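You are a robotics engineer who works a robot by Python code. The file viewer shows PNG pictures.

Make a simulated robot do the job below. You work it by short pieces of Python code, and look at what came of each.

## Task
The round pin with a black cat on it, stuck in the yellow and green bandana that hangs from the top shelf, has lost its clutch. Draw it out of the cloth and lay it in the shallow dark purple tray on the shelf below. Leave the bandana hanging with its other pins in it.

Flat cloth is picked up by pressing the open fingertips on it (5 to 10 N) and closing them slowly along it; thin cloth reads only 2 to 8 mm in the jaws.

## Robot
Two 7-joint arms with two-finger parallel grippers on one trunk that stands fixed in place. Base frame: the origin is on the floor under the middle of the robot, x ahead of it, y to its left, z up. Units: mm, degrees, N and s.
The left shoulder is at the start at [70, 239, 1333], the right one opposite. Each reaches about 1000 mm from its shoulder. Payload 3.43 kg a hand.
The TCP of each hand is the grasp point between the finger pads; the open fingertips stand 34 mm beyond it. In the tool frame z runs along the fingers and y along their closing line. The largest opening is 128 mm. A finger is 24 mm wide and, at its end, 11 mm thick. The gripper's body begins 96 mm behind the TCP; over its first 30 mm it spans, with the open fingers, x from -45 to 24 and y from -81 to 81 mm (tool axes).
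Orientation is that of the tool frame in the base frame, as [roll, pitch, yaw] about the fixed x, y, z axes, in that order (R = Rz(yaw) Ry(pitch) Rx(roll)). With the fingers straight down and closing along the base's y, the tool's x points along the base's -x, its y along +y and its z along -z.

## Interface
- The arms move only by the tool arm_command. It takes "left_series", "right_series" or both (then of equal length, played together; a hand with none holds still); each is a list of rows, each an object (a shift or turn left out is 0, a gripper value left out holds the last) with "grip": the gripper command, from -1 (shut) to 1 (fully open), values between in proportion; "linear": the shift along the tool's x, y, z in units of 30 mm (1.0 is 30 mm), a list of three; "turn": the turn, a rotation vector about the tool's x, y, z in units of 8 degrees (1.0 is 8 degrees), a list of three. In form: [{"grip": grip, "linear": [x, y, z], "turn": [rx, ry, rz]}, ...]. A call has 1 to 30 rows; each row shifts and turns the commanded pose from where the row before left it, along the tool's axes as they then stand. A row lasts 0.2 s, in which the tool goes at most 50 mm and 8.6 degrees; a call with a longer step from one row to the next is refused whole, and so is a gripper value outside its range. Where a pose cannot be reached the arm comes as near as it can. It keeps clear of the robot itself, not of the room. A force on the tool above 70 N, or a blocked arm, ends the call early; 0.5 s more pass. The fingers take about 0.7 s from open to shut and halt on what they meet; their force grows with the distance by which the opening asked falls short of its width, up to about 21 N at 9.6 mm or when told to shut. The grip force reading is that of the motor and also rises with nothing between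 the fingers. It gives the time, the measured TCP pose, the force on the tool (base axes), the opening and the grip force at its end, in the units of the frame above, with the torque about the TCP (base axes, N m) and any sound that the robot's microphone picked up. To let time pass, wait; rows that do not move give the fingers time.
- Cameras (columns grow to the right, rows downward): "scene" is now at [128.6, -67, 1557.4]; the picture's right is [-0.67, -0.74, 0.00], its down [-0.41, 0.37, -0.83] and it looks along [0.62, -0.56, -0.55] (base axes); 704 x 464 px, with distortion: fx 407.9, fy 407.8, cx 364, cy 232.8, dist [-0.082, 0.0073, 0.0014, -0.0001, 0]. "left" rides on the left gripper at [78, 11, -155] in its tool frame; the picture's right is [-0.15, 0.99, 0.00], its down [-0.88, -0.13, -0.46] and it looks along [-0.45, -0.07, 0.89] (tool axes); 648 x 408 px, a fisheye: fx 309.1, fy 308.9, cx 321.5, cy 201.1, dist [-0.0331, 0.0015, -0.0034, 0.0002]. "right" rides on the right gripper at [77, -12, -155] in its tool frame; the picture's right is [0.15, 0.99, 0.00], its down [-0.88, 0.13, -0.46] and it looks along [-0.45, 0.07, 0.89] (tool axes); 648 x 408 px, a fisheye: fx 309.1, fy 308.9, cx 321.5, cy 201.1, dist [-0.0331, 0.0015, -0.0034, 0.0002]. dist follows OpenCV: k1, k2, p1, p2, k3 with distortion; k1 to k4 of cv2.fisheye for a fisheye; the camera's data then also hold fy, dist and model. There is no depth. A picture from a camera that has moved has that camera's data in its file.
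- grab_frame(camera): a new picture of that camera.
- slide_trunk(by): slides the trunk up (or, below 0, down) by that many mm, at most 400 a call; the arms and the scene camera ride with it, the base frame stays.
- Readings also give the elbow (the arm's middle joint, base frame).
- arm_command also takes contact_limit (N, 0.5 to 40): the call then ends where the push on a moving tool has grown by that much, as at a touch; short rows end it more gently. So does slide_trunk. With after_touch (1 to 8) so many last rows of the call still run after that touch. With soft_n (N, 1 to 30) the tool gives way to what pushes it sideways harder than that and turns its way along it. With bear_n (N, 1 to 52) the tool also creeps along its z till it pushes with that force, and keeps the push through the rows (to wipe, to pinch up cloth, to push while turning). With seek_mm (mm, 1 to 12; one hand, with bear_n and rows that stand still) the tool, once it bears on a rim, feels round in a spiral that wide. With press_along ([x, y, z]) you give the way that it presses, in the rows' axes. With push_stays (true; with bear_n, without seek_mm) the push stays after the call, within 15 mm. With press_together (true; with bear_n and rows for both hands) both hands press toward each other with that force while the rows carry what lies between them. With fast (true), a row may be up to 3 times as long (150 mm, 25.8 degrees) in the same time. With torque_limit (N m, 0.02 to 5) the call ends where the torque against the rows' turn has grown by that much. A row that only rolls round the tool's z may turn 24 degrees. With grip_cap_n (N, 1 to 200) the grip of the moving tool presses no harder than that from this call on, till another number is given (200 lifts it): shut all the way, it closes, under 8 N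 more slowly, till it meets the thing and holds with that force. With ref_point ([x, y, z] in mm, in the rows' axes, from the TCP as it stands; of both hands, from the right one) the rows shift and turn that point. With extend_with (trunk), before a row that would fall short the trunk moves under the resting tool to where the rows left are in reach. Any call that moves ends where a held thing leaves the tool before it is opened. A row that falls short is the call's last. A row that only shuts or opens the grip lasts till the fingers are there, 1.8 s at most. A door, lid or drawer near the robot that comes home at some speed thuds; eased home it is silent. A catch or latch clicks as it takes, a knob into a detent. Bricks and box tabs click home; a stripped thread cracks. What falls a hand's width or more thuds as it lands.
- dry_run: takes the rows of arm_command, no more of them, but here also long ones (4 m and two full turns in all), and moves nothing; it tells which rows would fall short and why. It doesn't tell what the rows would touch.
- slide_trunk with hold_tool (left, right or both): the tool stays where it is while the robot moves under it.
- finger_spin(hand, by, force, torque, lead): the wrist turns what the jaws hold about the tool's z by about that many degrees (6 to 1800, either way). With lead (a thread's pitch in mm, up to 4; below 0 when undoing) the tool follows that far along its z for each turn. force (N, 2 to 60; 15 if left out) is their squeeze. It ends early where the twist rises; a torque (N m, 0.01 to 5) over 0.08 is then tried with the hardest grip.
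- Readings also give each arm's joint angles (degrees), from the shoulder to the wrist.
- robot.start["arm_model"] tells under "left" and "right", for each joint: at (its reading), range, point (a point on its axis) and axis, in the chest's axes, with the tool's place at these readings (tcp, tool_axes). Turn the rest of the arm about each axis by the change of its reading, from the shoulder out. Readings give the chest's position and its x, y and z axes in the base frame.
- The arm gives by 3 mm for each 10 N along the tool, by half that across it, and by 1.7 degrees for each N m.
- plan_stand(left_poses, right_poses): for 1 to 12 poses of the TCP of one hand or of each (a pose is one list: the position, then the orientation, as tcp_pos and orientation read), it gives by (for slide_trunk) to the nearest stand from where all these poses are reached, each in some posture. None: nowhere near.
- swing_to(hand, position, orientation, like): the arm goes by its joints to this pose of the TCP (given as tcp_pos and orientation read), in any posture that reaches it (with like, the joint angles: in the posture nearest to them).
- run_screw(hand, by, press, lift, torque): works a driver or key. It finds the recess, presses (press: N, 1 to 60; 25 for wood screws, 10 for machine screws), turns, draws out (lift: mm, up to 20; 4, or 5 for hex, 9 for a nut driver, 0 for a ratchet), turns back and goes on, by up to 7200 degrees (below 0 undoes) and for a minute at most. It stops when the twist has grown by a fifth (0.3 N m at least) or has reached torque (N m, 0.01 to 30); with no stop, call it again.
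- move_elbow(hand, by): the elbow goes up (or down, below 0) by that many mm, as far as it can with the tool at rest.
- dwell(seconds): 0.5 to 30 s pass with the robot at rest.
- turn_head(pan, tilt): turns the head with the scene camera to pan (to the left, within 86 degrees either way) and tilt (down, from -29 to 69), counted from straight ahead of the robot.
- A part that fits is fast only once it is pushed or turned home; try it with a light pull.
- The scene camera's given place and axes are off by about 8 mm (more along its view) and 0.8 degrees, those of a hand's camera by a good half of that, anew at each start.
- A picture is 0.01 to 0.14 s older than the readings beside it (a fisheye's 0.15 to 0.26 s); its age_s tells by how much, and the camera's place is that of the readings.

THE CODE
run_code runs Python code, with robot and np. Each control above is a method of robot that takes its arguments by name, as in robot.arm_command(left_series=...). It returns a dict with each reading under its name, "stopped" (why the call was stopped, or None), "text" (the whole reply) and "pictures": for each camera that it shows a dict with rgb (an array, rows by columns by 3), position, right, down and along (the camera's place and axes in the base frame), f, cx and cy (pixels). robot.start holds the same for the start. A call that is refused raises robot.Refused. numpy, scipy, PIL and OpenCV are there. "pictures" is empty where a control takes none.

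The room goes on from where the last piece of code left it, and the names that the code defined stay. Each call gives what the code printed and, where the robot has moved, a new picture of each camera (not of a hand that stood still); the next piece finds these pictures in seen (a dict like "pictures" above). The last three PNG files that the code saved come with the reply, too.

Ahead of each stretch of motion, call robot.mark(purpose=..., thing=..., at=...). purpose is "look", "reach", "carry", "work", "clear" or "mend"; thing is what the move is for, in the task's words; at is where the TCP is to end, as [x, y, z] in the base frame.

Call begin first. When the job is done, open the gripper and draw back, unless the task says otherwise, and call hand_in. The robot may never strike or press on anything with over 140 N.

Request:
begin()

```text
The code runs in /workdir/runs/start0.
time_s: 0.0
left_tcp_pos: [440.7, -29.2, 1404.0]
left_orientation: [180.0, -0.1, 179.9]
left_wrist_force: [0.2, 0.2, 1.5]
left_wrist_torque: [0.0, -0.01, -0.01]
left_grip_width: 128.0
left_grasp_force: 0.1
left_joint angles: [121.9, 12.4, -79.2, 99.7, -55.9, 100.4, -86.5]
left_elbow: [429.1, 297.9, 1561.4]
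right_tcp_pos: [501.8, -520.6, 1448.7]
right_orientation: [180.0, 0.0, 180.0]
right_wrist_force: [-0.3, -0.5, -0.7]
right_wrist_torque: [0.0, 0.02, 0.01]
right_grip_width: 128.1
right_grasp_force: 0.0
right_joint angles: [122.5, -8.2, 78.7, 82.7, 58.7, 107.7, 97.2]
right_elbow: [428.4, -210.2, 1568.6]
trunk travel left (down, up): [-813.0, 127.0]
chest position: [5.7, -1.9, 1332.7]
chest axes: [[1.0, 0.0002, -0.0041], [-0.0002, 1.0, 0.0008], [0.0041, -0.0008, 1.0]]
head pan, tilt: [-42.4, 33.3]
at 0 s; pictures: scene, right, left
```

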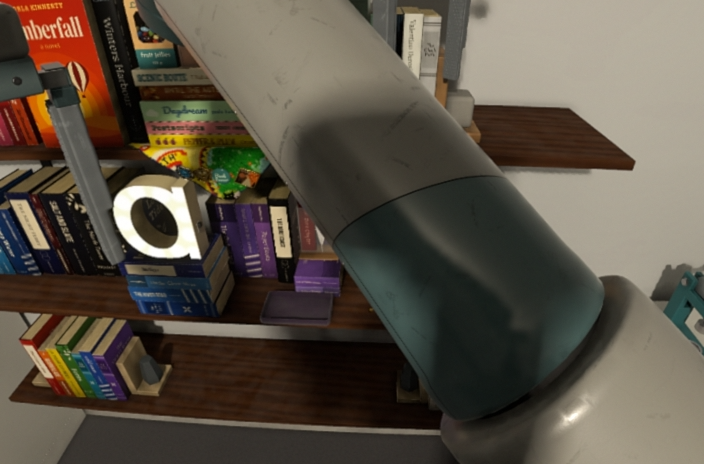

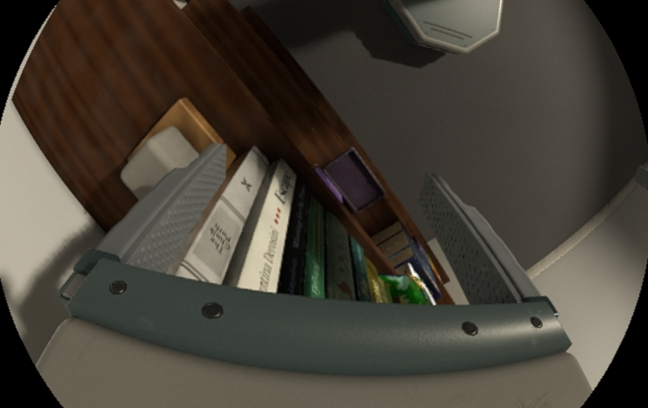

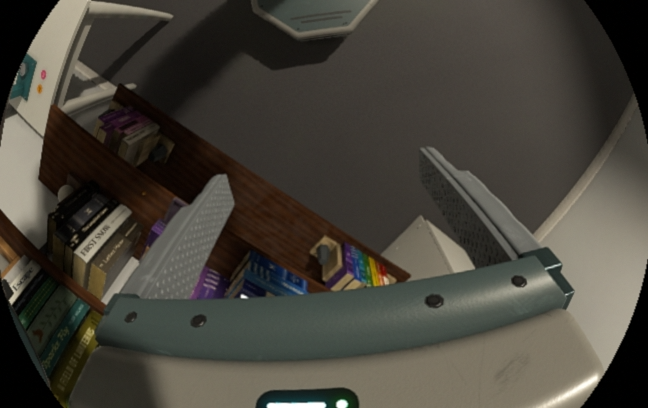

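```python
import cv2, json
from PIL import Image
s=robot.start
for k,v in s.items():
    if k not in('pictures',): print(k, v)
for c,p in s['pictures'].items():
    print(c,{k:(v if k!='rgb' else v.shape) for k,v in p.items()})
def zoom(p,box,name,sc=4):
    im=p['rgb'] if isinstance(p,dict) else p
    x0,y0,x1,y1=box
    Image.fromarray(np.array(im,dtype=np.uint8)[y0:y1,x0:x1]).resize((int((x1-x0)*sc),int((y1-y0)*sc)),Image.BICUBIC).save(name)
zoom(s['pictures']['scene'],(100,110,370,340),'a.png',4)
```

```text
stopped None
text time_s: 0.0
left_tcp_pos: [440.7, -29.2, 1404.0]
left_orientation: [180.0, -0.1, 179.9]
left_wrist_force: [0.2, 0.2, 1.5]
left_wrist_torque: [0.0, -0.01, -0.01]
left_grip_width: 128.0
left_grasp_force: 0.1
left_joint angles: [121.9, 12.4, -79.2, 99.7, -55.9, 100.4, -86.5]
left_elbow: [429.1, 297.9, 1561.4]
right_tcp_pos: [501.8, -520.6, 1448.7]
right_orientation: [180.0, 0.0, 180.0]
right_wrist_force: [-0.3, -0.5, -0.7]
right_wrist_torque: [0.0, 0.02, 0.01]
right_grip_width: 128.1
right_grasp_force: 0.0
right_joint angles: [122.5, -8.2, 78.7, 82.7, 58.7, 107.7, 97.2]
right_elbow: [428.4, -210.2, 1568.6]
trunk travel left (down, up): [-813.0, 127.0]
chest position: [5.7, -1.9, 1332.7]
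chest axes: [[1.0, 0.0002, -0.0041], [-0.0002, 1.0, 0.0008], [0.0041, -0.0008, 1.0]]
head pan, tilt: [-42.4, 33.3]
time_s 0.0
left_tcp_pos [440.7, -29.2, 1404.0]
left_orientation [180.0, -0.1, 179.9]
left_wrist_force [0.2, 0.2, 1.5]
left_wrist_torque [0.0, -0.01, -0.01]
left_grip_width 128.0
left_grasp_force 0.1
left_joint angles [121.9, 12.4, -79.2, 99.7, -55.9, 100.4, -86.5]
left_elbow [429.1, 297.9, 1561.4]
right_tcp_pos [501.8, -520.6, 1448.7]
right_orientation [180.0, 0.0, 180.0]
right_wrist_force [-0.3, -0.5, -0.7]
right_wrist_torque [0.0, 0.02, 0.01]
right_grip_width 128.1
right_grasp_force 0.0
right_joint angles [122.5, -8.2, 78.7, 82.7, 58.7, 107.7, 97.2]
right_elbow [428.4, -210.2, 1568.6]
trunk travel left (down, up) [-813.0, 127.0]
chest position [5.7, -1.9, 1332.7]
chest axes [[1.0, 0.0002, -0.0041], [-0.0002, 1.0, 0.0008], [0.0041, -0.0008, 1.0]]
head pan, tilt [-42.4, 33.3]
arm_model {'left': {'at': [121.87, 12.44, -79.23, 99.67, -55.93, 100.36, -86.55], 'range': [[-66.0, 170.0], [-23.0, 147.0], [-147.0, 147.0], [2.0, 144.0], [-164.0, 164.0], [-115.0, 115.0], [-172.0, 172.0]], 'point': [[64.5, 164.3, 0.5], [64.5, 240.4, 0.4], [170.8, 268.2, 67.1], [421.5, 301.6, 231.6], [442.1, 197.5, 269.2], [428.3, -27.2, 310.5], [428.7, -27.2, 255.5]], 'axis': [[0.0, -1.0, 0.0008], [-0.5315, 0.0006, 0.847], [-0.8272, -0.2158, -0.5189], [0.5562, -0.183, -0.8106], [0.0601, 0.9818, -0.1804], [0.9982, -0.0598, 0.0073], [-0.0072, 0.001, 1.0]], 'slides': [False, False, False, False, False, False, False], 'tcp': [430.0, -27.4, 74.5], 'tool_axes': [[-1.0, -0.0005, -0.0072], [-0.0005, 1.0, -0.001], [0.0072, -0.001, -1.0]]}, 'right': {'at': [122.5, -8.18, 78.72, 82.68, 58.75, 107.74, 97.25], 'range': [[-66.0, 170.0], [-23.0, 147.0], [-147.0, 147.0], [2.0, 144.0], [-164.0, 164.0],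 [-115.0, 115.0], [-172.0, 172.0]], 'point': [[64.5, -162.3, 0.8], [64.5, -238.4, 0.8], [171.5, -220.1, 69.6], [421.6, -209.0, 237.9], [461.2, -302.1, 287.3], [488.2, -518.2, 357.5], [488.6, -518.3, 302.5]], 'axis': [[0.0, -1.0, 0.0008], [0.5407, -0.0006, -0.8412], [0.8327, 0.1427, 0.5351], [0.5537, -0.1942, -0.8098], [0.1177, -0.9444, 0.3069], [0.992, 0.126, 0.0073], [0.0076, -0.0014, -1.0]], 'slides': [False, False, False, False, False, False, False], 'tcp': [489.9, -518.6, 121.5], 'tool_axes': [[-1.0, 0.0001, -0.0076], [0.0001, 1.0, -0.0014], [0.0076, -0.0014, -1.0]]}}
scene {'position': array([ 128.6,  -67. , 1557.4]), 'right': array([-0.6739, -0.7388,  0.0022]), 'down': array([-0.4091,  0.3706, -0.8338]), 'along': array([ 0.6153, -0.5628, -0.552 ]), 'f': 407.9, 'cx': 364.0, 'cy': 232.8, 'fy': 407.8, 'dist': array([-0.082 ,  0.0073,  0.0014, -0.0001,  0.    ]), 'model': 'radial', 'age_s': 0.095, 'rgb': (464, 704, 3)}
right {'position': array([ 424.3, -531.9, 1603.9]), 'right': array([-1.468e-01,  9.892e-01,  2.000e-04]), 'down': array([0.8811, 0.1306, 0.4545]), 'along': array([ 0.4495,  0.0669, -0.8907]), 'f': 309.1, 'cx': 321.5, 'cy': 201.1, 'fy': 308.9, 'dist': array([-0.0331,  0.0015, -0.0034,  0.0002]), 'model': 'fisheye', 'age_s': 0.236, 'rgb': (408, 648, 3)}
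left {'position': array([ 363.5,  -18.5, 1559.6]), 'right': array([0.1458, 0.9893, 0.0011]), 'down': array([ 0.8806, -0.1302,  0.4556]), 'along': array([ 0.4509, -0.0655, -0.8902]), 'f': 309.1, 'cx': 321.5, 'cy': 201.1, 'fy': 308.9, 'dist': array([-0.0331,  0.0015, -0.0034,  0.0002]), 'model': 'fisheye', 'age_s': 0.218, 'rgb': (408, 648, 3)}
at 0 s; pictures: a.png
```

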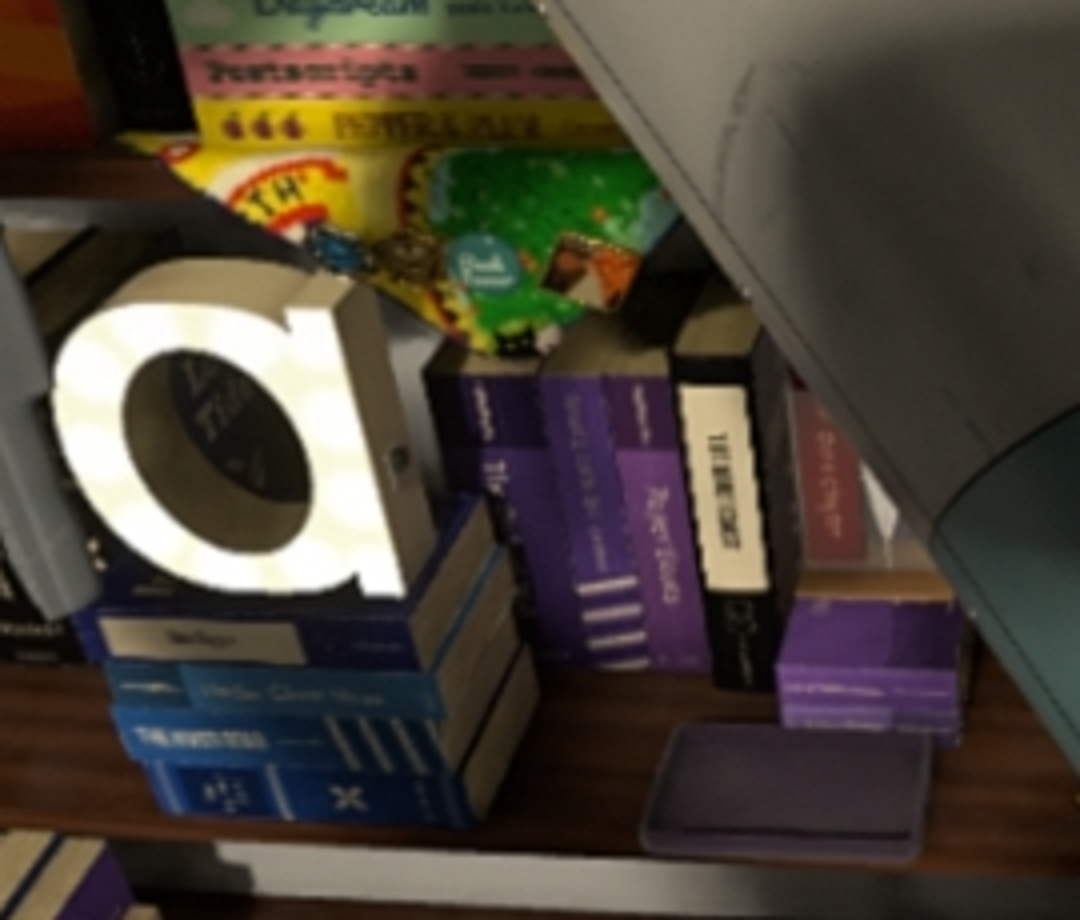

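```python
from scipy.spatial.transform import Rotation as Rot
def ray(p,u,v):
    K=np.array([[p['f'],0,p['cx']],[0,p.get('fy',p['f']),p['cy']],[0,0,1.]])
    pt=np.array([[[u,v]]],float)
    if p['model']=='fisheye': n=cv2.fisheye.undistortPoints(pt,K,np.array(p['dist'],float))[0,0]
    else: n=cv2.undistortPoints(pt,K,np.array(p['dist'],float))[0,0]
    d=n[0]*np.array(p['right'])+n[1]*np.array(p['down'])+np.array(p['along'])
    return np.array(p['position'],float),d/np.linalg.norm(d)
def proj(p,X):
    K=np.array([[p['f'],0,p['cx']],[0,p.get('fy',p['f']),p['cy']],[0,0,1.]])
    X=np.atleast_2d(np.array(X,float))-p['position']
    c=np.stack([X@p['right'],X@p['down'],X@p['along']],1)
    if p['model']=='fisheye': o,_=cv2.fisheye.projectPoints(c[None],np.zeros(3),np.zeros(3),K,np.array(p['dist'],float))
    else: o,_=cv2.projectPoints(c,np.zeros(3),np.zeros(3),K,np.array(p['dist'],float))
    return o.reshape(-1,2)
def tri(*obs):
    A=np.zeros((3,3));b=np.zeros(3);rs=[]
    for p,u,v in obs:
        o,d=ray(p,u,v);M=np.eye(3)-np.outer(d,d);A+=M;b+=M@o;rs.append((o,M))
    X=np.linalg.solve(A,b)
    return X.round(1),[round(np.linalg.norm(M@(X-o)),1) for o,M in rs]
def onz(p,u,v,z):
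    o,d=ray(p,u,v);return (o+d*(z-o[2])/d[2]).round(1)
P0=s['pictures']
zoom(P0['right'],(260,100,500,340),'a.png',4)
zoom(P0['left'],(0,60,330,408),'b.png',3)
zoom(P0['scene'],(0,0,704,464),'c.png',2)
```

```text
at 0 s; pictures: a.png, b.png, c.png
```

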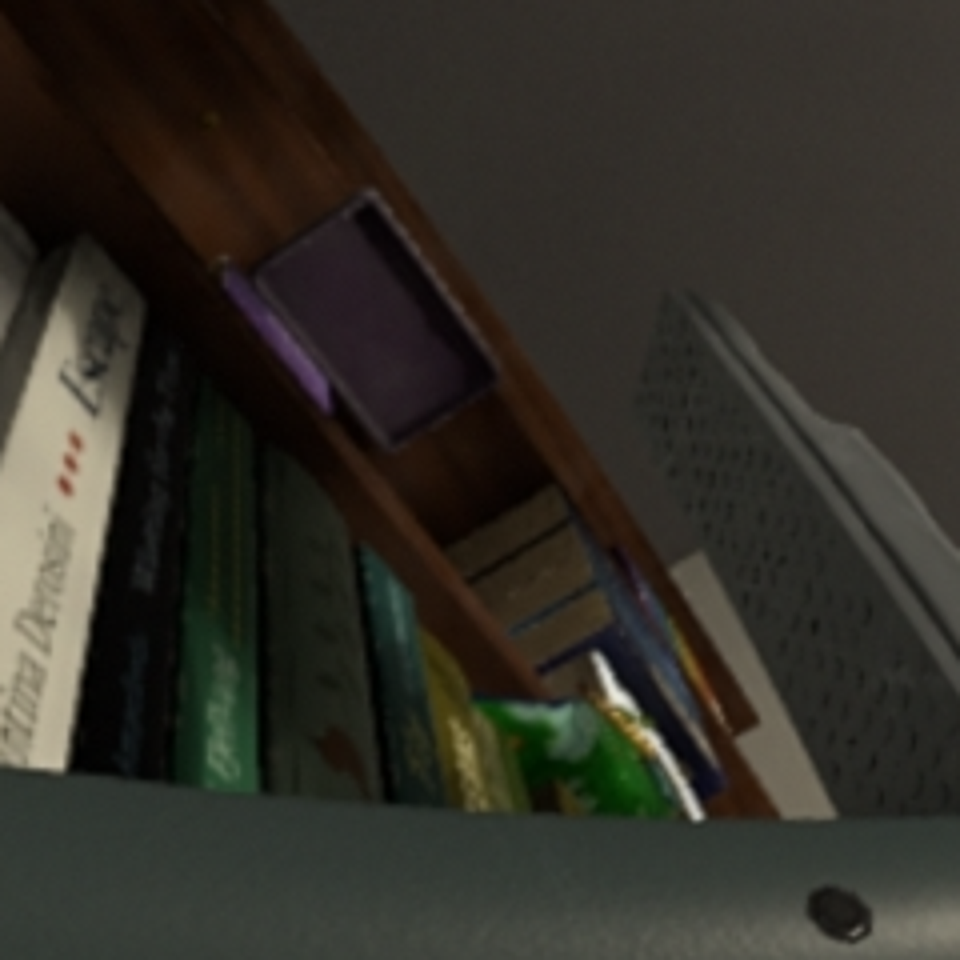

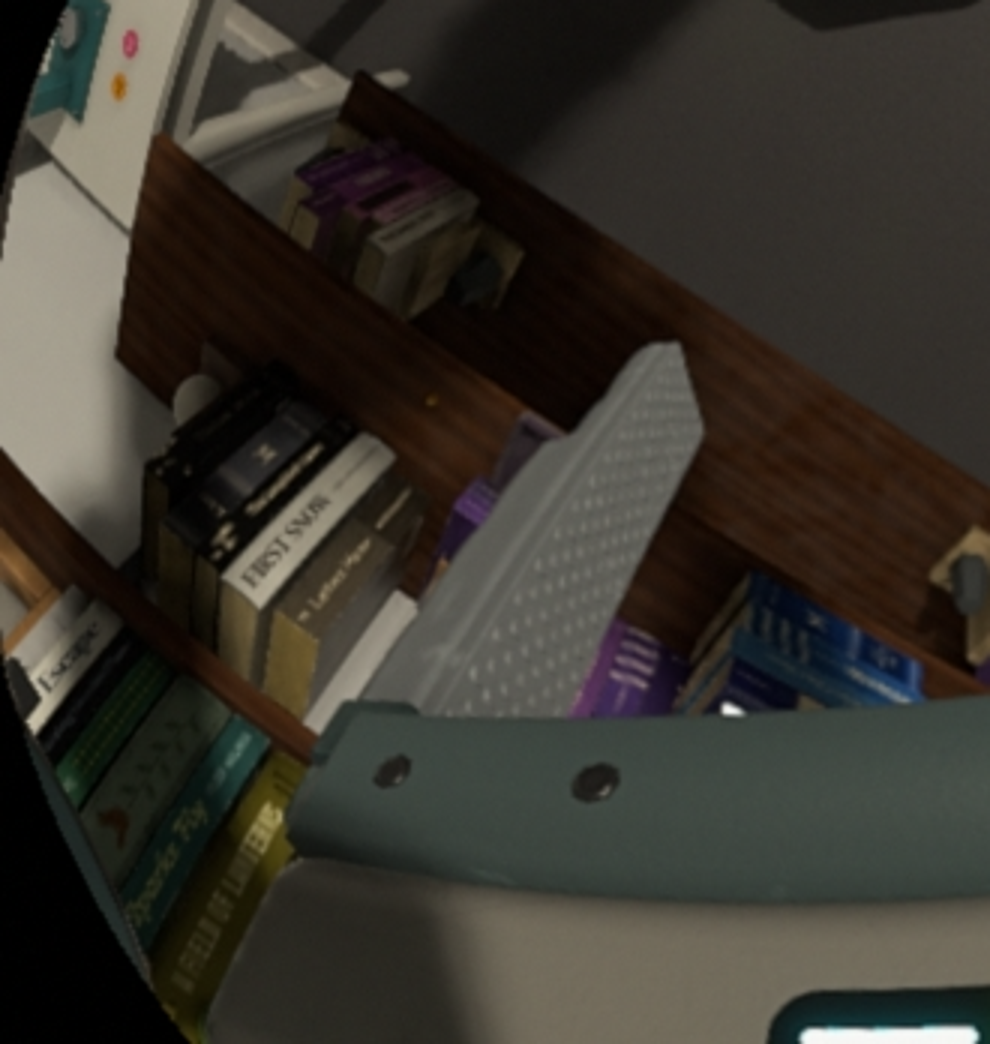

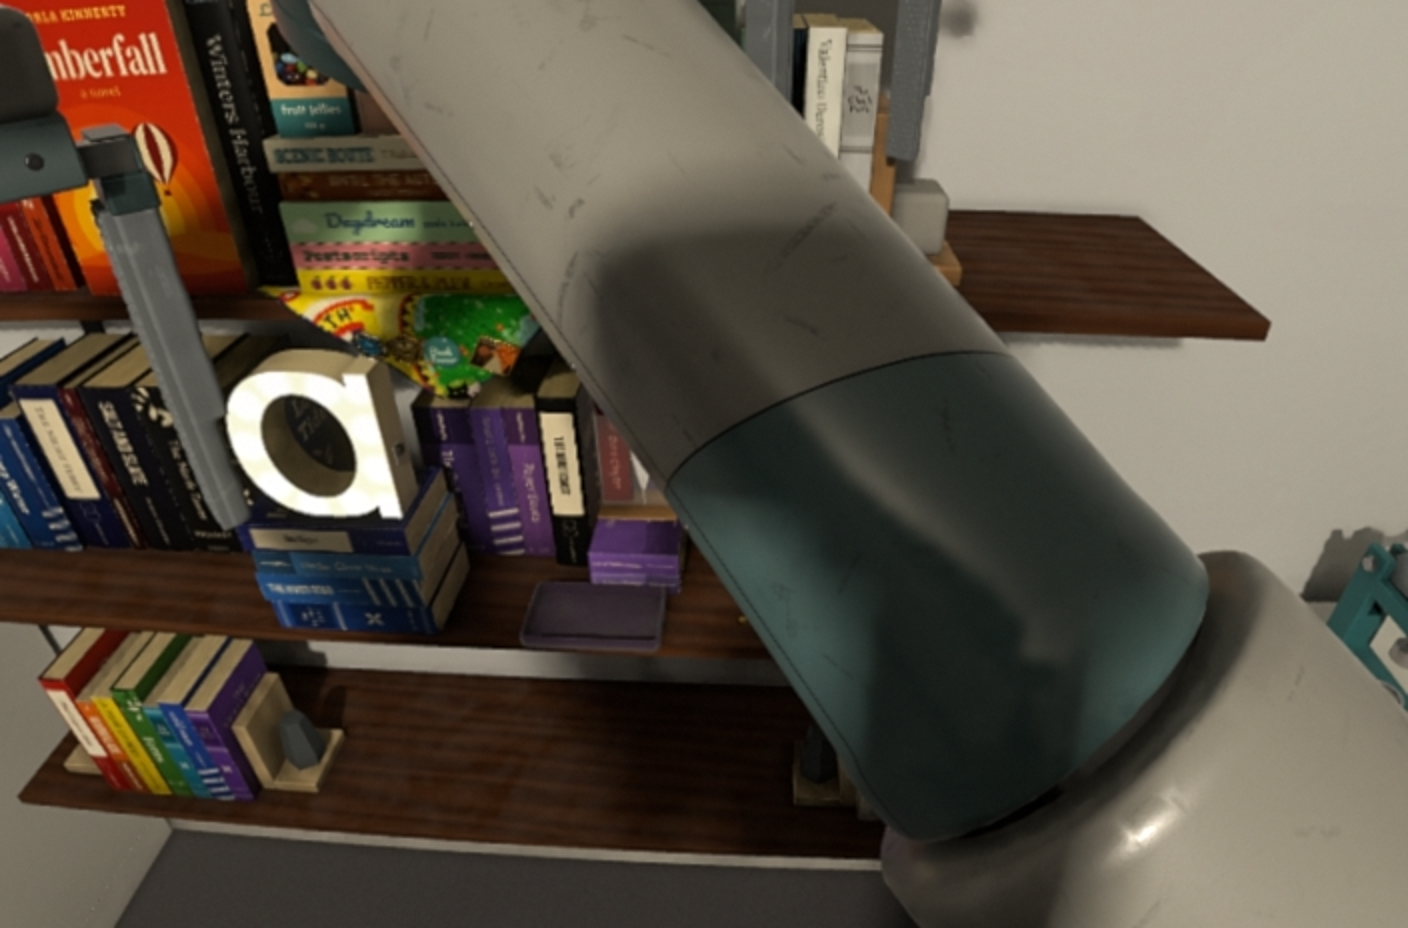

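```python
S,Rr,L=P0['scene'],P0['right'],P0['left']
for a,b in [((261.2,321.2),(385,193.7)),((328.8,324.5),(352.5,147.5)),((268.7,291.3),(358,212.5)),((332.5,293.3),(323.3,168.7))]:
    print(tri((S,*a),(Rr,*b)))
print('clutch',tri((S,371.5,309.5),(Rr,312.7,130),(L,144,193.7)))
# shelf direction
def edge(p,a,b,z):
    A=onz(p,*a,z);B=onz(p,*b,z);d=B-A;print(A,B,np.degrees(np.arctan2(d[1],d[0])))
edge(S,(0,308),(380,326),1000)
edge(S,(10,398),(440,426),700)
for z in (1250,1280,1310):
    edge(S,(0,152),(635,161),z)
print('stack corner', tri((S,218,316),(L,251,252),(Rr,398.5,221)))
print('pin sq', tri((S,247,178),(Rr,416,280)))
print('a top right', tri((S,182,187),(Rr,434,303)))
print('a bottom right', tri((S,200,259),(Rr,409,263)))
```

```text
(array([ 730. , -323.9,  918.7]), [np.float64(4.0), np.float64(4.0)])
(array([ 625.6, -427. ,  918.4]), [np.float64(4.6), np.float64(4.6)])
(array([ 788.8, -382.1,  929.3]), [np.float64(5.9), np.float64(5.9)])
(array([ 684.6, -486.4,  931. ]), [np.float64(5.8), np.float64(5.8)])
clutch (array([ 598.2, -524.4,  918.2]), [np.float64(4.0), np.float64(4.7), np.float64(0.9)])
[1045.7  103.8 1000. ] [ 499.8 -447.2 1000. ] -134.73360710189215
[1127.3  208.4  700. ] [ 388.6 -537.9  700. ] -134.7067716346402
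[1238.2  -10.6 1250. ] [ 302.  -952.4 1250. ] -134.82915047162302
[1129.9  -16.1 1280. ] [ 285.1 -866.  1280. ] -134.8275756219954
[1021.6  -21.6 1310. ] [ 268.2 -779.6 1310. ] -134.82561878260702
stack corner (array([ 805.7, -265.8,  919.3]), [np.float64(8.2), np.float64(4.8), np.float64(7.5)])
pin sq (array([ 715.8, -339.1, 1257.5]), [np.float64(1.8), np.float64(1.8)])
a top right (array([ 802.1, -259.8, 1229.8]), [np.float64(9.5), np.float64(9.5)])
a bottom right (array([ 833.7, -263.2, 1057.9]), [np.float64(3.5), np.float64(3.5)])
at 0 s; pictures: none, as the robot has not moved
```

```python
a=np.radians(-44.8); N=np.array([np.cos(a),np.sin(a),0]); Lf=np.array([-np.sin(a),np.cos(a),0]); Z=np.array([0,0,1.])
B=np.stack([N,Lf,Z],1)
def W(d,s_,z): return B@np.array([d,s_,z],float)
def D(X): return (B.T@np.array(X,float)).round(1)
def ond(p,u,v,d):
    o,r=ray(p,u,v); return D(o+r*(d-o@N)/(r@N))
for nm,uv in dict(cat=(229,195),teal=(221,176),sq=(247,178),brown=(203,174),blue=(183,172),tl=(130,143),a=(182,187)).items(): print(nm,ond(S,*uv,745))
def Rm(o): return Rot.from_euler('xyz',o,degrees=True).as_matrix()
def Rtool(pitch=0,yaw=0,roll=0):
    R0=np.stack([-Z,Lf,N],1)
    return Rot.from_rotvec(Z*np.radians(yaw)).as_matrix()@Rot.from_rotvec(Lf*np.radians(pitch)).as_matrix()@R0@Rot.from_rotvec([0,0,np.radians(roll)]).as_matrix()
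st=dict(s)
def pose(h): return np.array(st[h+'_tcp_pos'],float),Rm(st[h+'_orientation'])
def g(w): return float(np.clip(-1+2*w/128,-1,1))
def rows_from(p,R,poses,grips=None):
    out=[]
    for i,(q,Q) in enumerate(poses):
        r={'linear':(R.T@(q-p)/30).tolist(),'turn':(np.degrees(Rot.from_matrix(R.T@Q).as_rotvec())/8).tolist()}
        if grips is not None and grips[i] is not None: r['grip']=g(grips[i])
        out.append(r);p,R=q,Q
    return out
def ease(n):
    t=(np.arange(n)+.5)/n; v=np.minimum(1,np.minimum(t,1-t)/.25+.1); return np.cumsum(v)/v.sum()
def line(h,q,Q,n,w=None):
    p,R=pose(h); rv=Rot.from_matrix(R.T@Q).as_rotvec(); e=ease(n)
    ps=[(p+(q-p)*t,R@Rot.from_rotvec(rv*t).as_matrix()) for t in e]
    return rows_from(p,R,ps,None if w is None else [w]*n)
def show(r,hs=('left',)):
    st.update({k:v for k,v in r.items() if k!='pictures'})
    print('t',r.get('time_s'),'stopped',r['stopped'])
    for h in hs:
        p,R=pose(h); print(h,'tcp(d,s,z)',D(p),'tip',D(p+34*R[:,2]),'z',(B.T@R[:,2]).round(3),'y',(B.T@R[:,1]).round(3),'F',D(st[h+'_wrist_force']),'w',st[h+'_grip_width'],'gf',st[h+'_grasp_force'],st[h+'_joint angles'])
    for l_ in r['text'].split('\n'):
        if not l_.startswith(('left_','right_','chest','time_s','head','trunk')): print(l_)
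rows=line('left',W(615,305,1225),Rtool(),19,64)
print(robot.dry_run(left_series=rows)['text'])
zoom(S,(170,150,270,210),'a.png',10)
```

```text
cat [ 745.   301.2 1226.8]
teal [ 745.   308.7 1262.9]
sq [ 745.   264.3 1259.8]
brown [ 745.   339.4 1266.2]
blue [ 745.   373.9 1269.6]
tl [ 745.   453.8 1321.6]
a [ 745.   382.6 1241.1]
left hand would fall short: row 15, 16, 17, 18, 19 (row 15: joint 5 at its end (1 is at the shoulder); short by 16.0 mm and 5.0 degrees; another posture of the arm reaches the last pose; with extend_with the robot looks for a place from which the rows are in reach)
at 0 s; pictures: scene, a.png
```

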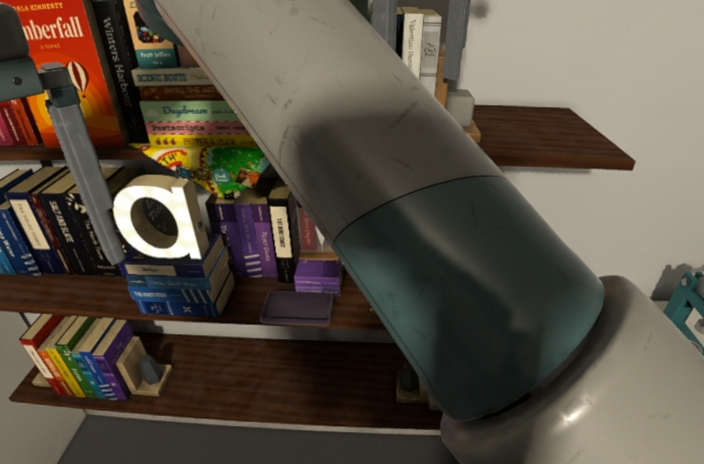

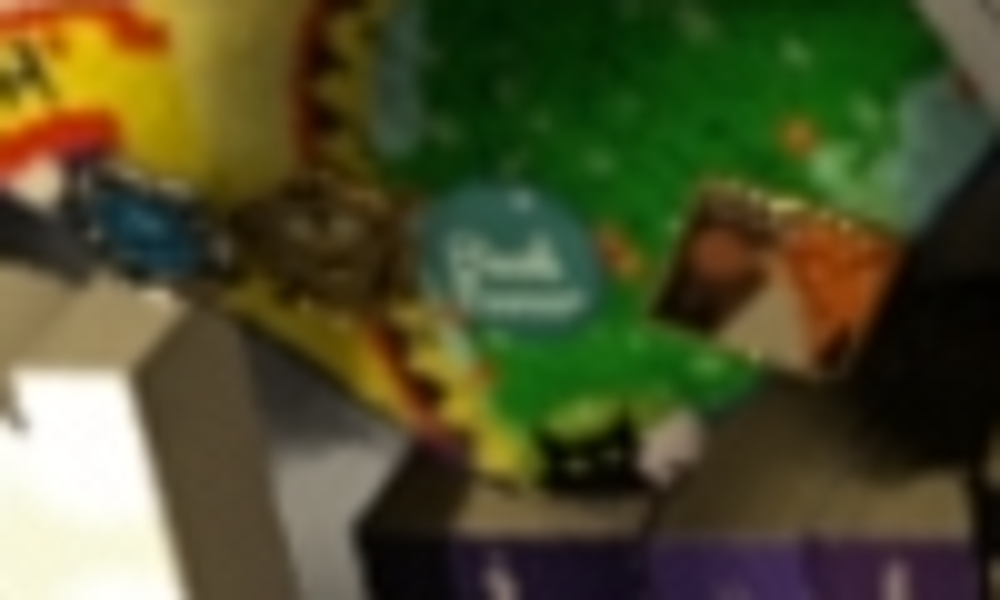

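```python
from scipy.optimize import least_squares
AM=s['arm_model']
def fk(h,q,full=False):
    m=AM[h];R=np.eye(3);t=np.zeros(3);pts=[]
    for i in range(7):
        ax=np.array(m['axis'][i]);ax=ax/np.linalg.norm(ax);pt=np.array(m['point'][i]);pts.append(R@pt+t)
        Ri=Rot.from_rotvec(ax*np.radians(q[i]-m['at'][i])).as_matrix()
        t=R@(pt-Ri@pt)+t;R=R@Ri
    C=np.array(st['chest axes']).T;c=np.array(st['chest position'])
    p=C@(R@np.array(m['tcp'])+t)+c;Q=C@R@np.array(m['tool_axes']).T
    return (p,Q,[C@x+c for x in pts]) if full else (p,Q)
print(fk('left',st['left_joint angles']))
def ik(h,p,Q,q0,wq=0.02):
    rg=np.array(AM[h]['range']);q0=np.clip(np.array(q0,float),rg[:,0]+1,rg[:,1]-1)
    def f(q):
        a,A=fk(h,q);return np.r_[a-p,5*np.degrees(Rot.from_matrix(Q.T@A).as_rotvec()),wq*(q-q0)]
    r=least_squares(f,q0,bounds=(rg[:,0],rg[:,1]));return r.x,np.linalg.norm(r.fun[:6])
rng=np.random.default_rng(0)
for nm,p,Q in [('pre',W(615,305,1225),Rtool()),('pre180',W(615,305,1225),Rtool(roll=180)),('tray',W(765,210,950),Rtool(55)),('tray180',W(765,210,950),Rtool(55,roll=180))]:
    print(nm)
    for j5 in(-140,-50,40,130):
      for j6 in (-40,40):
        q0=np.array([90,12,-70,80,j5,j6,-50]);q,e=ik('left',p,Q,q0)
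        print(q.round(0),round(e,1),D(fk('left',q,True)[2][3]))
```

```text
(array([ 435.49746323,  -29.37025086, 1405.57041793]), array([[-1.00002880e+00, -1.96487929e-04,  3.36027234e-03],
       [-1.83481173e-04,  1.00000066e+00,  7.49566015e-04],
       [-3.36075280e-03,  7.51687957e-04, -1.00002922e+00]]))
pre
[  37.   -6.  -40.  106. -164.   46. -172.] 19.8 [ 124.3  362.7 1009. ]
[  37.   -6.  -40.  106. -164.   46. -172.] 19.8 [ 124.3  362.7 1009. ]
[ 36.  -8. -42. 106.   8. -47.  13.] 0.0 [ 126.1  349.6 1004.8]
[  37.   -6.  -40.  106. -164.   46. -172.] 19.8 [ 124.3  362.7 1009. ]
[ 30. -15. -34. 106.  11. -49.  -2.] 0.0 [133.4 292.6 992.7]
[ 32. -12. -37. 106.  10. -48.   4.] 0.0 [130.  316.6 996.3]
[  85.   10. -102.  106.  164.   54.  -77.] 0.0 [ 153.8  548.6 1290.9]
[  87.   10. -104.  106.  164.   54.  -74.] 0.0 [ 156.6  547.6 1303. ]
pre180
[  90.    9. -107.  106.  -17.  -55.  -70.] 0.0 [ 160.8  545.2 1320.5]
[  25.  -23.  -25.  106. -164.   52.  -18.] 3.4 [145.  226.3 993.6]
[  87.   10. -104.  106.  -16.  -54.  -74.] 0.0 [ 156.6  547.6 1302.9]
[ 82.  10. -98. 106. -15. -53. -81.] 0.0 [ 149.2  549.  1270.3]
[ 83.  10. -99. 106. -16. -53. -80.] 0.0 [ 150.8  549.1 1277.5]
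[ 78.  11. -93. 106. -14. -51. -88.] 0.0 [ 143.4  547.1 1241.8]
[ 77.  11. -92. 106. -14. -51. -89.] 0.0 [ 142.8  546.7 1238.8]
[  85.   10. -101.  106.  164.   53.  103.] 0.2 [ 153.4  548.6 1288.8]
tray
[  69.  -23.  -90.   44. -127.   47. -149.] 35.3 [ 274.1  330.1 1197.9]
[  69.  -23.  -90.   44. -127.   47. -149.] 35.3 [ 274.   330.1 1197.8]
[ 69. -23. -90.  44.  53. -47.  31.] 35.2 [ 274.   330.1 1197.7]
[  69.  -23.  -90.   44. -127.   47. -149.] 35.3 [ 274.1  330.2 1197.9]
[ 69. -23. -90.  44.  53. -47.  31.] 35.2 [ 274.   330.1 1197.7]
[ 69. -23. -90.  44.  53. -47.  31.] 35.2 [ 274.   330.1 1197.8]
[ 69. -23. -90.  44.  53. -47.  31.] 35.2 [ 274.   330.1 1197.8]
[ 69. -23. -90.  44.  53. -47.  31.] 35.2 [ 274.1  330.1 1197.9]
tray180
[  69.  -23.  -90.   44. -127.   47.   31.] 35.3 [ 274.   330.1 1197.8]
[  69.  -23.  -90.   44. -127.   47.   31.] 35.3 [ 274.   330.1 1197.8]
[  69.  -23.  -90.   44.   53.  -47. -149.] 35.2 [ 274.   330.1 1197.7]
[  69.  -23.  -90.   44. -127.   47.   31.] 35.3 [ 274.   330.1 1197.8]
[  69.  -23.  -90.   44.   53.  -47. -149.] 35.2 [ 274.   330.1 1197.8]
[  69.  -23.  -90.   44.   53.  -47. -149.] 35.2 [ 274.   330.1 1197.8]
[  69.  -23.  -90.   44.   53.  -47. -149.] 35.2 [ 274.1  330.1 1197.9]
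[ 34. -23. -56.  64. 164.  55.  28.] 140.1 [ 181.3  245.4 1026.2]
at 0 s; pictures: none, as the robot has not moved
```

```python
def sols(h,p,Q,n=40):
    rg=np.array(AM[h]['range']);out=[]
    for i in range(n):
        q,e=ik(h,p,Q,rng.uniform(rg[:,0],rg[:,1]))
        if e<1:
            m=np.minimum(q-rg[:,0],rg[:,1]-q).min();out.append((m,q))
    out.sort(key=lambda x:-x[0]);return out
for nm,p,Q in [('pre',W(615,305,1225),Rtool()),('pre180',W(615,305,1225),Rtool(roll=180)),('g',W(715,305,1225),Rtool()),('g180',W(715,305,1225),Rtool(roll=180)),('tray',W(765,210,950),Rtool(55)),('tray180',W(765,210,950),Rtool(55,roll=180))]:
    print(nm)
    for m,q in sols('right',p,Q)[:12:2]: print('  ',round(m),q.round(0),D(fk('right',q,True)[2][3]))
print(D([70,-239,1333]),D([70,239,1333]))
```

```text
pre
   21 [ 31.  -2. -31. 116. -68. -90.  38.] [369.3  72.3 980. ]
   16 [ 35.   5. -38. 116. -64. -99.  42.] [419.3  58.  997.7]
   8 [ 25. -15. -19. 116. -75. -74.  33.] [276.3 105.2 972.4]
   0 [  46.   15.  -53.  116.  -53. -115.   52.] [ 503.5   40.9 1054.7]
   0 [ 116.    3. -144.  116. -127.  115.  -24.] [ 503.4  154.  1500.9]
   0 [  46.   15.  -53.  116.  127.  115. -128.] [ 503.5   40.8 1054.6]
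pre180
   20 [  30.   -3.  -30.  116.  -69.  -89. -142.] [361.7  74.5 978.1]
   7 [  41.   11.  -46.  116.  -58. -108. -133.] [ 468.1   46.7 1025.7]
   4 [  23.  -19.  -16.  116.  -76.  -69. -149.] [250.8 115.5 975.9]
   0 [  46.   15.  -53.  116.  -53. -115. -128.] [ 503.5   40.7 1054.6]
   0 [ 116.    3. -144.  116.   53. -115.  -24.] [ 503.5  154.  1500.7]
   0 [ 116.    3. -144.  116. -127.  115.  156.] [ 503.4  154.  1500.8]
g
   25 [ 38.  10. -30. 107. -55. -90.  47.] [ 459.5   40.3 1015.7]
   13 [  46.   20.  -44.  107.  135.  102. -123.] [ 526.5   11.6 1063.8]
   8 [  50.   23.  -51.  107.  139.  107. -118.] [ 551.1    3.4 1090.4]
   5 [  54.   26.  -57.  107.  -36. -110.   67.] [ 569.    -1.5 1114.3]
   0 [ 30. -23.   3. 107. -71. -53.  28.] [ 266.9  155.9 1008.1]
   0 [ 30. -23.   4. 107. -71. -52.  28.] [ 264.7  157.5 1009.1]
g180
   24 [  39.   11.  -32.  107.  -54.  -91. -132.] [ 468.6   35.9 1020.4]
   22 [  40.   12.  -33.  107.  -53.  -93. -131.] [ 475.9   32.5 1024.8]
   18 [ 42.  16. -38. 107. 130.  97.  53.] [ 499.7   22.  1040.9]
   13 [  46.   20.  -45.  107.  -45. -102. -122.] [ 527.9   11.  1065.1]
   3 [  30.  -20.    0.  107.  -70.  -56. -151.] [ 281.7  145.1 1001.7]
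   0 [  62.   29.  -68.  107.  -28. -115. -105.] [ 595.2   -5.9 1160. ]
tray
   29 [  88.   44. -118.   97.   48.  -72.  115.] [ 646.5  -85.1 1307.6]
   27 [ 61.  46. -77.  97.  35. -88.  97.] [ 623.1 -125.2 1186.9]
   25 [  73.   47.  -94.   97. -139.   82.  -76.] [ 638.2 -114.3 1238.7]
   21 [  66.   47.  -84.   97. -143.   85.  -80.] [ 630.  -122.  1207.5]
   17 [ 29.   5.   3.  97. -19. -98.  34.] [412.2  14.3 973.9]
   16 [  57.   45.  -70.   97. -148.   90.  -87.] [ 615.3 -127.  1166.8]
tray180
   38 [  80.   46. -105.   97.   44.  -77.  -71.] [ 643.8 -102.9 1270.7]
   37 [  79.   46. -103.   97.   44.  -78.  -72.] [ 643.  -105.4 1264.4]
   29 [  81.   46. -107.   97. -135.   77.  110.] [ 644.4 -101.  1275.3]
   16 [  57.   45.  -70.   97. -148.   90.   93.] [ 614.6 -127.2 1165.3]
   14 [  33.   27.  -25.   97.    5. -101. -118.] [ 515.1  -84.9 1023.8]
   13 [  53.   44.  -64.   97. -151.   92.   90.] [ 606.2 -127.4 1146.8]
[ 218.1 -120.3 1333. ] [-118.7  218.9 1333. ]
at 0 s; pictures: none, as the robot has not moved
```

```python
rows=line('left',W(620,302,1215),Rtool(-5,roll=180),26,64)
print(max(np.linalg.norm(r['turn']) for r in rows))
print(robot.dry_run(left_series=rows)['text'])
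q0=np.array(st['left_joint angles']);q1,e=ik('left',W(620,302,1215),Rtool(-5,roll=180),[80,10,-95,106,-16,-54,-80]);print(q1,e)
for t in np.linspace(0,1,9):
    p,Q,pts=fk('left',q0+(q1-q0)*t,True);print(D(p),D(pts[5]),D(pts[3]))
for pit,yaw in [(30,0),(40,0),(40,-15),(50,-15),(50,-30),(60,-30)]:
    print(pit,yaw,ik('left',W(765,215,945),Rtool(pit,yaw,180),[70,-15,-90,60,20,-40,-110]))
for h in('left','right'):
    print([D(x) for x in fk(h,st[h+'_joint angles'],True)[2]])
```

```text
0.905312689207712
every row is in reach
[ 76.98379528   9.73259519 -96.47336437 103.76860057 -25.18142801
 -51.57518953 -79.31300424] 0.0018453454304514015
[ 329.7  286.  1405.6] [ 329.3  285.3 1641.6] [  92.8  514.  1563. ]
[ 372.   225.9 1367.9] [ 355.1  303.2 1590.3] [ 110.1  527.3 1526. ]
[ 413.8  173.7 1352.2] [ 375.7  316.8 1535.9] [ 124.6  538.  1486.9]
[ 458.5  139.7 1351.2] [ 390.9  325.9 1479.4] [ 136.2  545.9 1446.2]
[ 506.2  130.5 1353.7] [ 400.7  330.4 1421.5] [ 144.8  550.9 1404.3]
[ 553.7  147.6 1348.3] [ 404.9  330.2 1363.2] [ 150.3  552.8 1361.6]
[ 594.   187.3 1325.3] [ 403.6  325.3 1305.3] [ 152.8  551.8 1318.5]
[ 618.8  242.1 1280.4] [ 396.9  315.9 1248.8] [ 152.1  547.7 1275.6]
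[ 620.  302. 1215.] [ 384.9  302.  1194.4] [ 148.3  540.5 1233.1]
30 0 (array([  64.04989587,  -21.20634942,  -97.56479021,   46.00530582,
         17.04502802,  -28.74937858, -116.02116306]), np.float64(0.004940339113626949))
40 0 (array([  64.42718656,  -23.        ,  -90.03059832,   43.19194451,
         35.40189091,  -36.07910537, -138.63431685]), np.float64(5.170836136896889))
40 -15 (array([  70.31697164,  -23.        , -101.98249235,   36.92735436,
         75.57144082,  -23.3642289 , -172.        ]), np.float64(1.2584739767694073))
50 -15 (array([  70.63655106,  -23.        ,  -95.26883397,   38.63743406,
         70.95483022,  -36.28353602, -171.99999994]), np.float64(20.060218027766215))
50 -30 (array([  80.766039  ,  -22.16575544, -118.82565659,   47.18961719,
         89.96582377,  -22.9482686 , -171.99999993]), np.float64(56.777272356793226))
60 -30 (array([  80.44828697,  -22.99999998, -113.20475125,   46.4411607 ,
         86.15719791,  -35.28029672, -172.        ]), np.float64(71.2449702474167))
[array([ -64.7,  164.7, 1333.1]), array([-118.3,  218.7, 1333. ]), array([ -62.2,  313.4, 1399.4]), array([  92.8,  514. , 1563. ]), array([ 180.8,  454.6, 1600.5]), array([ 329.3,  285.3, 1641.6]), array([ 329.4,  285.5, 1586.6])]
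[array([ 165.5,  -67. , 1333.1]), array([ 219.2, -121. , 1333. ]), array([ 282.4,  -32.4, 1401.4]), array([ 452.5,  152.2, 1568.7]), array([ 546.3,  114.1, 1617.9]), array([ 718. ,  -20. , 1687.9]), array([ 718.2,  -20. , 1632.9])]
at 0 s; pictures: scene
```

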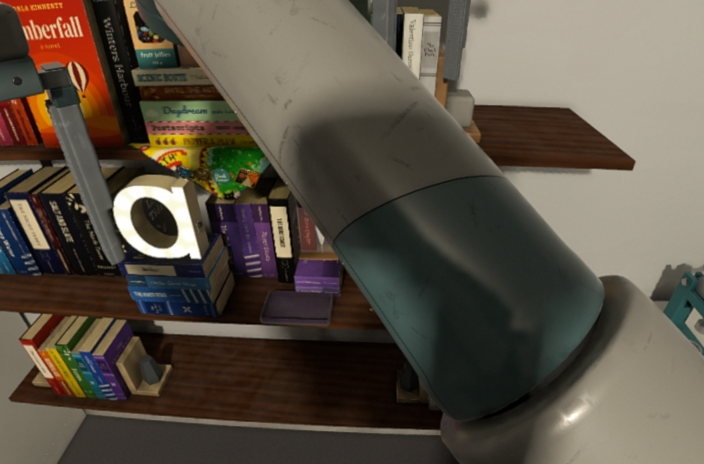

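```python
T=W(620,302,1215)
robot.mark(purpose='reach',thing='round pin with a black cat',at=T.tolist())
r=robot.arm_command(left_series=rows);show(r,('left','right'))
```

```text
t 7.5 stopped None
left tcp(d,s,z) [ 617.9  304.2 1215. ] tip [ 651.8  304.3 1218. ] z [0.996 0.003 0.087] y [ 0.004 -1.    -0.002] F [-0.1 -0.1  0. ] w 64.3 gf 0.0 [86.4, 8.1, -107.4, 104.9, -25.7, -57.5, -67.1]
right tcp(d,s,z) [ 723.   -15.7 1448.5] tip [ 722.9  -15.7 1414.5] z [-0.002  0.    -1.   ] y [-0.705  0.71   0.002] F [-0.  -0.6 -0.6] w 128.1 gf 0.0 [122.5, -8.2, 78.7, 82.7, 58.7, 107.8, 97.2]
left joints allow a turn about the tool's z of: [150.0, -210.0]
at 8 s; pictures: scene, left
```

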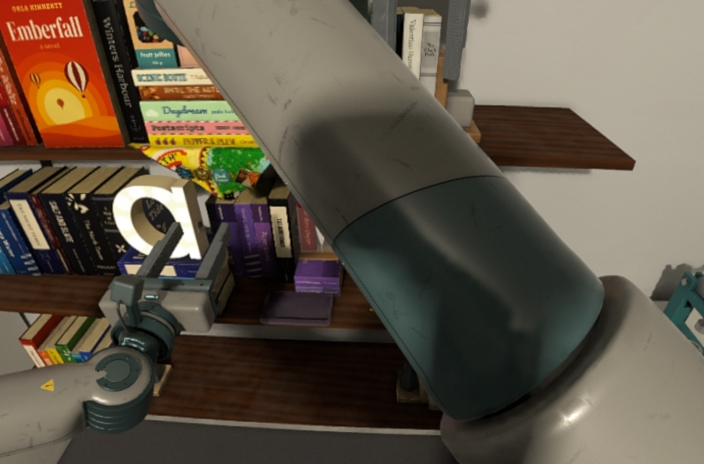

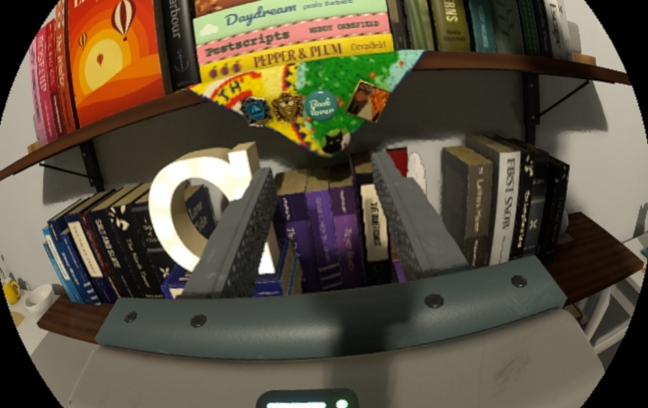

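```python
def avg(cam,n=6):
    ps=[robot.grab_frame(camera=cam)['pictures'][cam] for i in range(n)]
    p=dict(ps[-1]);p['rgb']=np.mean([x['rgb'] for x in ps],0).round().astype(np.uint8);return p
def zoom(p,box,name,sc=4,gam=1.0,pts=None):
    im=p['rgb'] if isinstance(p,dict) else p
    x0,y0,x1,y1=box
    im=(255*(np.array(im)/255.)**gam).astype(np.uint8)
    o=cv2.resize(im[y0:y1,x0:x1],None,fx=sc,fy=sc,interpolation=cv2.INTER_LANCZOS4)
    stp=10 if sc>=5 else 20
    for x in range(-(-x0//stp)*stp,x1,stp):
        X=int((x-x0+.5)*sc);cv2.line(o,(X,0),(X,8),(255,255,255),1);cv2.putText(o,str(x),(X-12,20),0,.4,(255,255,255),1)
    for y in range(-(-y0//stp)*stp,y1,stp):
        Y=int((y-y0+.5)*sc);cv2.line(o,(0,Y),(8,Y),(255,255,255),1);cv2.putText(o,str(y),(10,Y+4),0,.4,(255,255,255),1)
    if pts is not None:
        for u,v in pts: cv2.circle(o,(int((u-x0+.5)*sc),int((v-y0+.5)*sc)),2,(255,0,255),-1)
    Image.fromarray(o).save(name)
L1=avg('left');S1=avg('scene');R1=avg('right');pose1=pose('left')
zoom(L1,(240,70,400,190),'a.png',8,.8)
zoom(S1,(160,140,280,245),'b.png',10,.8)
zoom(R1,(365,255,445,315),'c.png',12,.8)
```

```text
at 8 s; pictures: a.png, b.png, c.png
```

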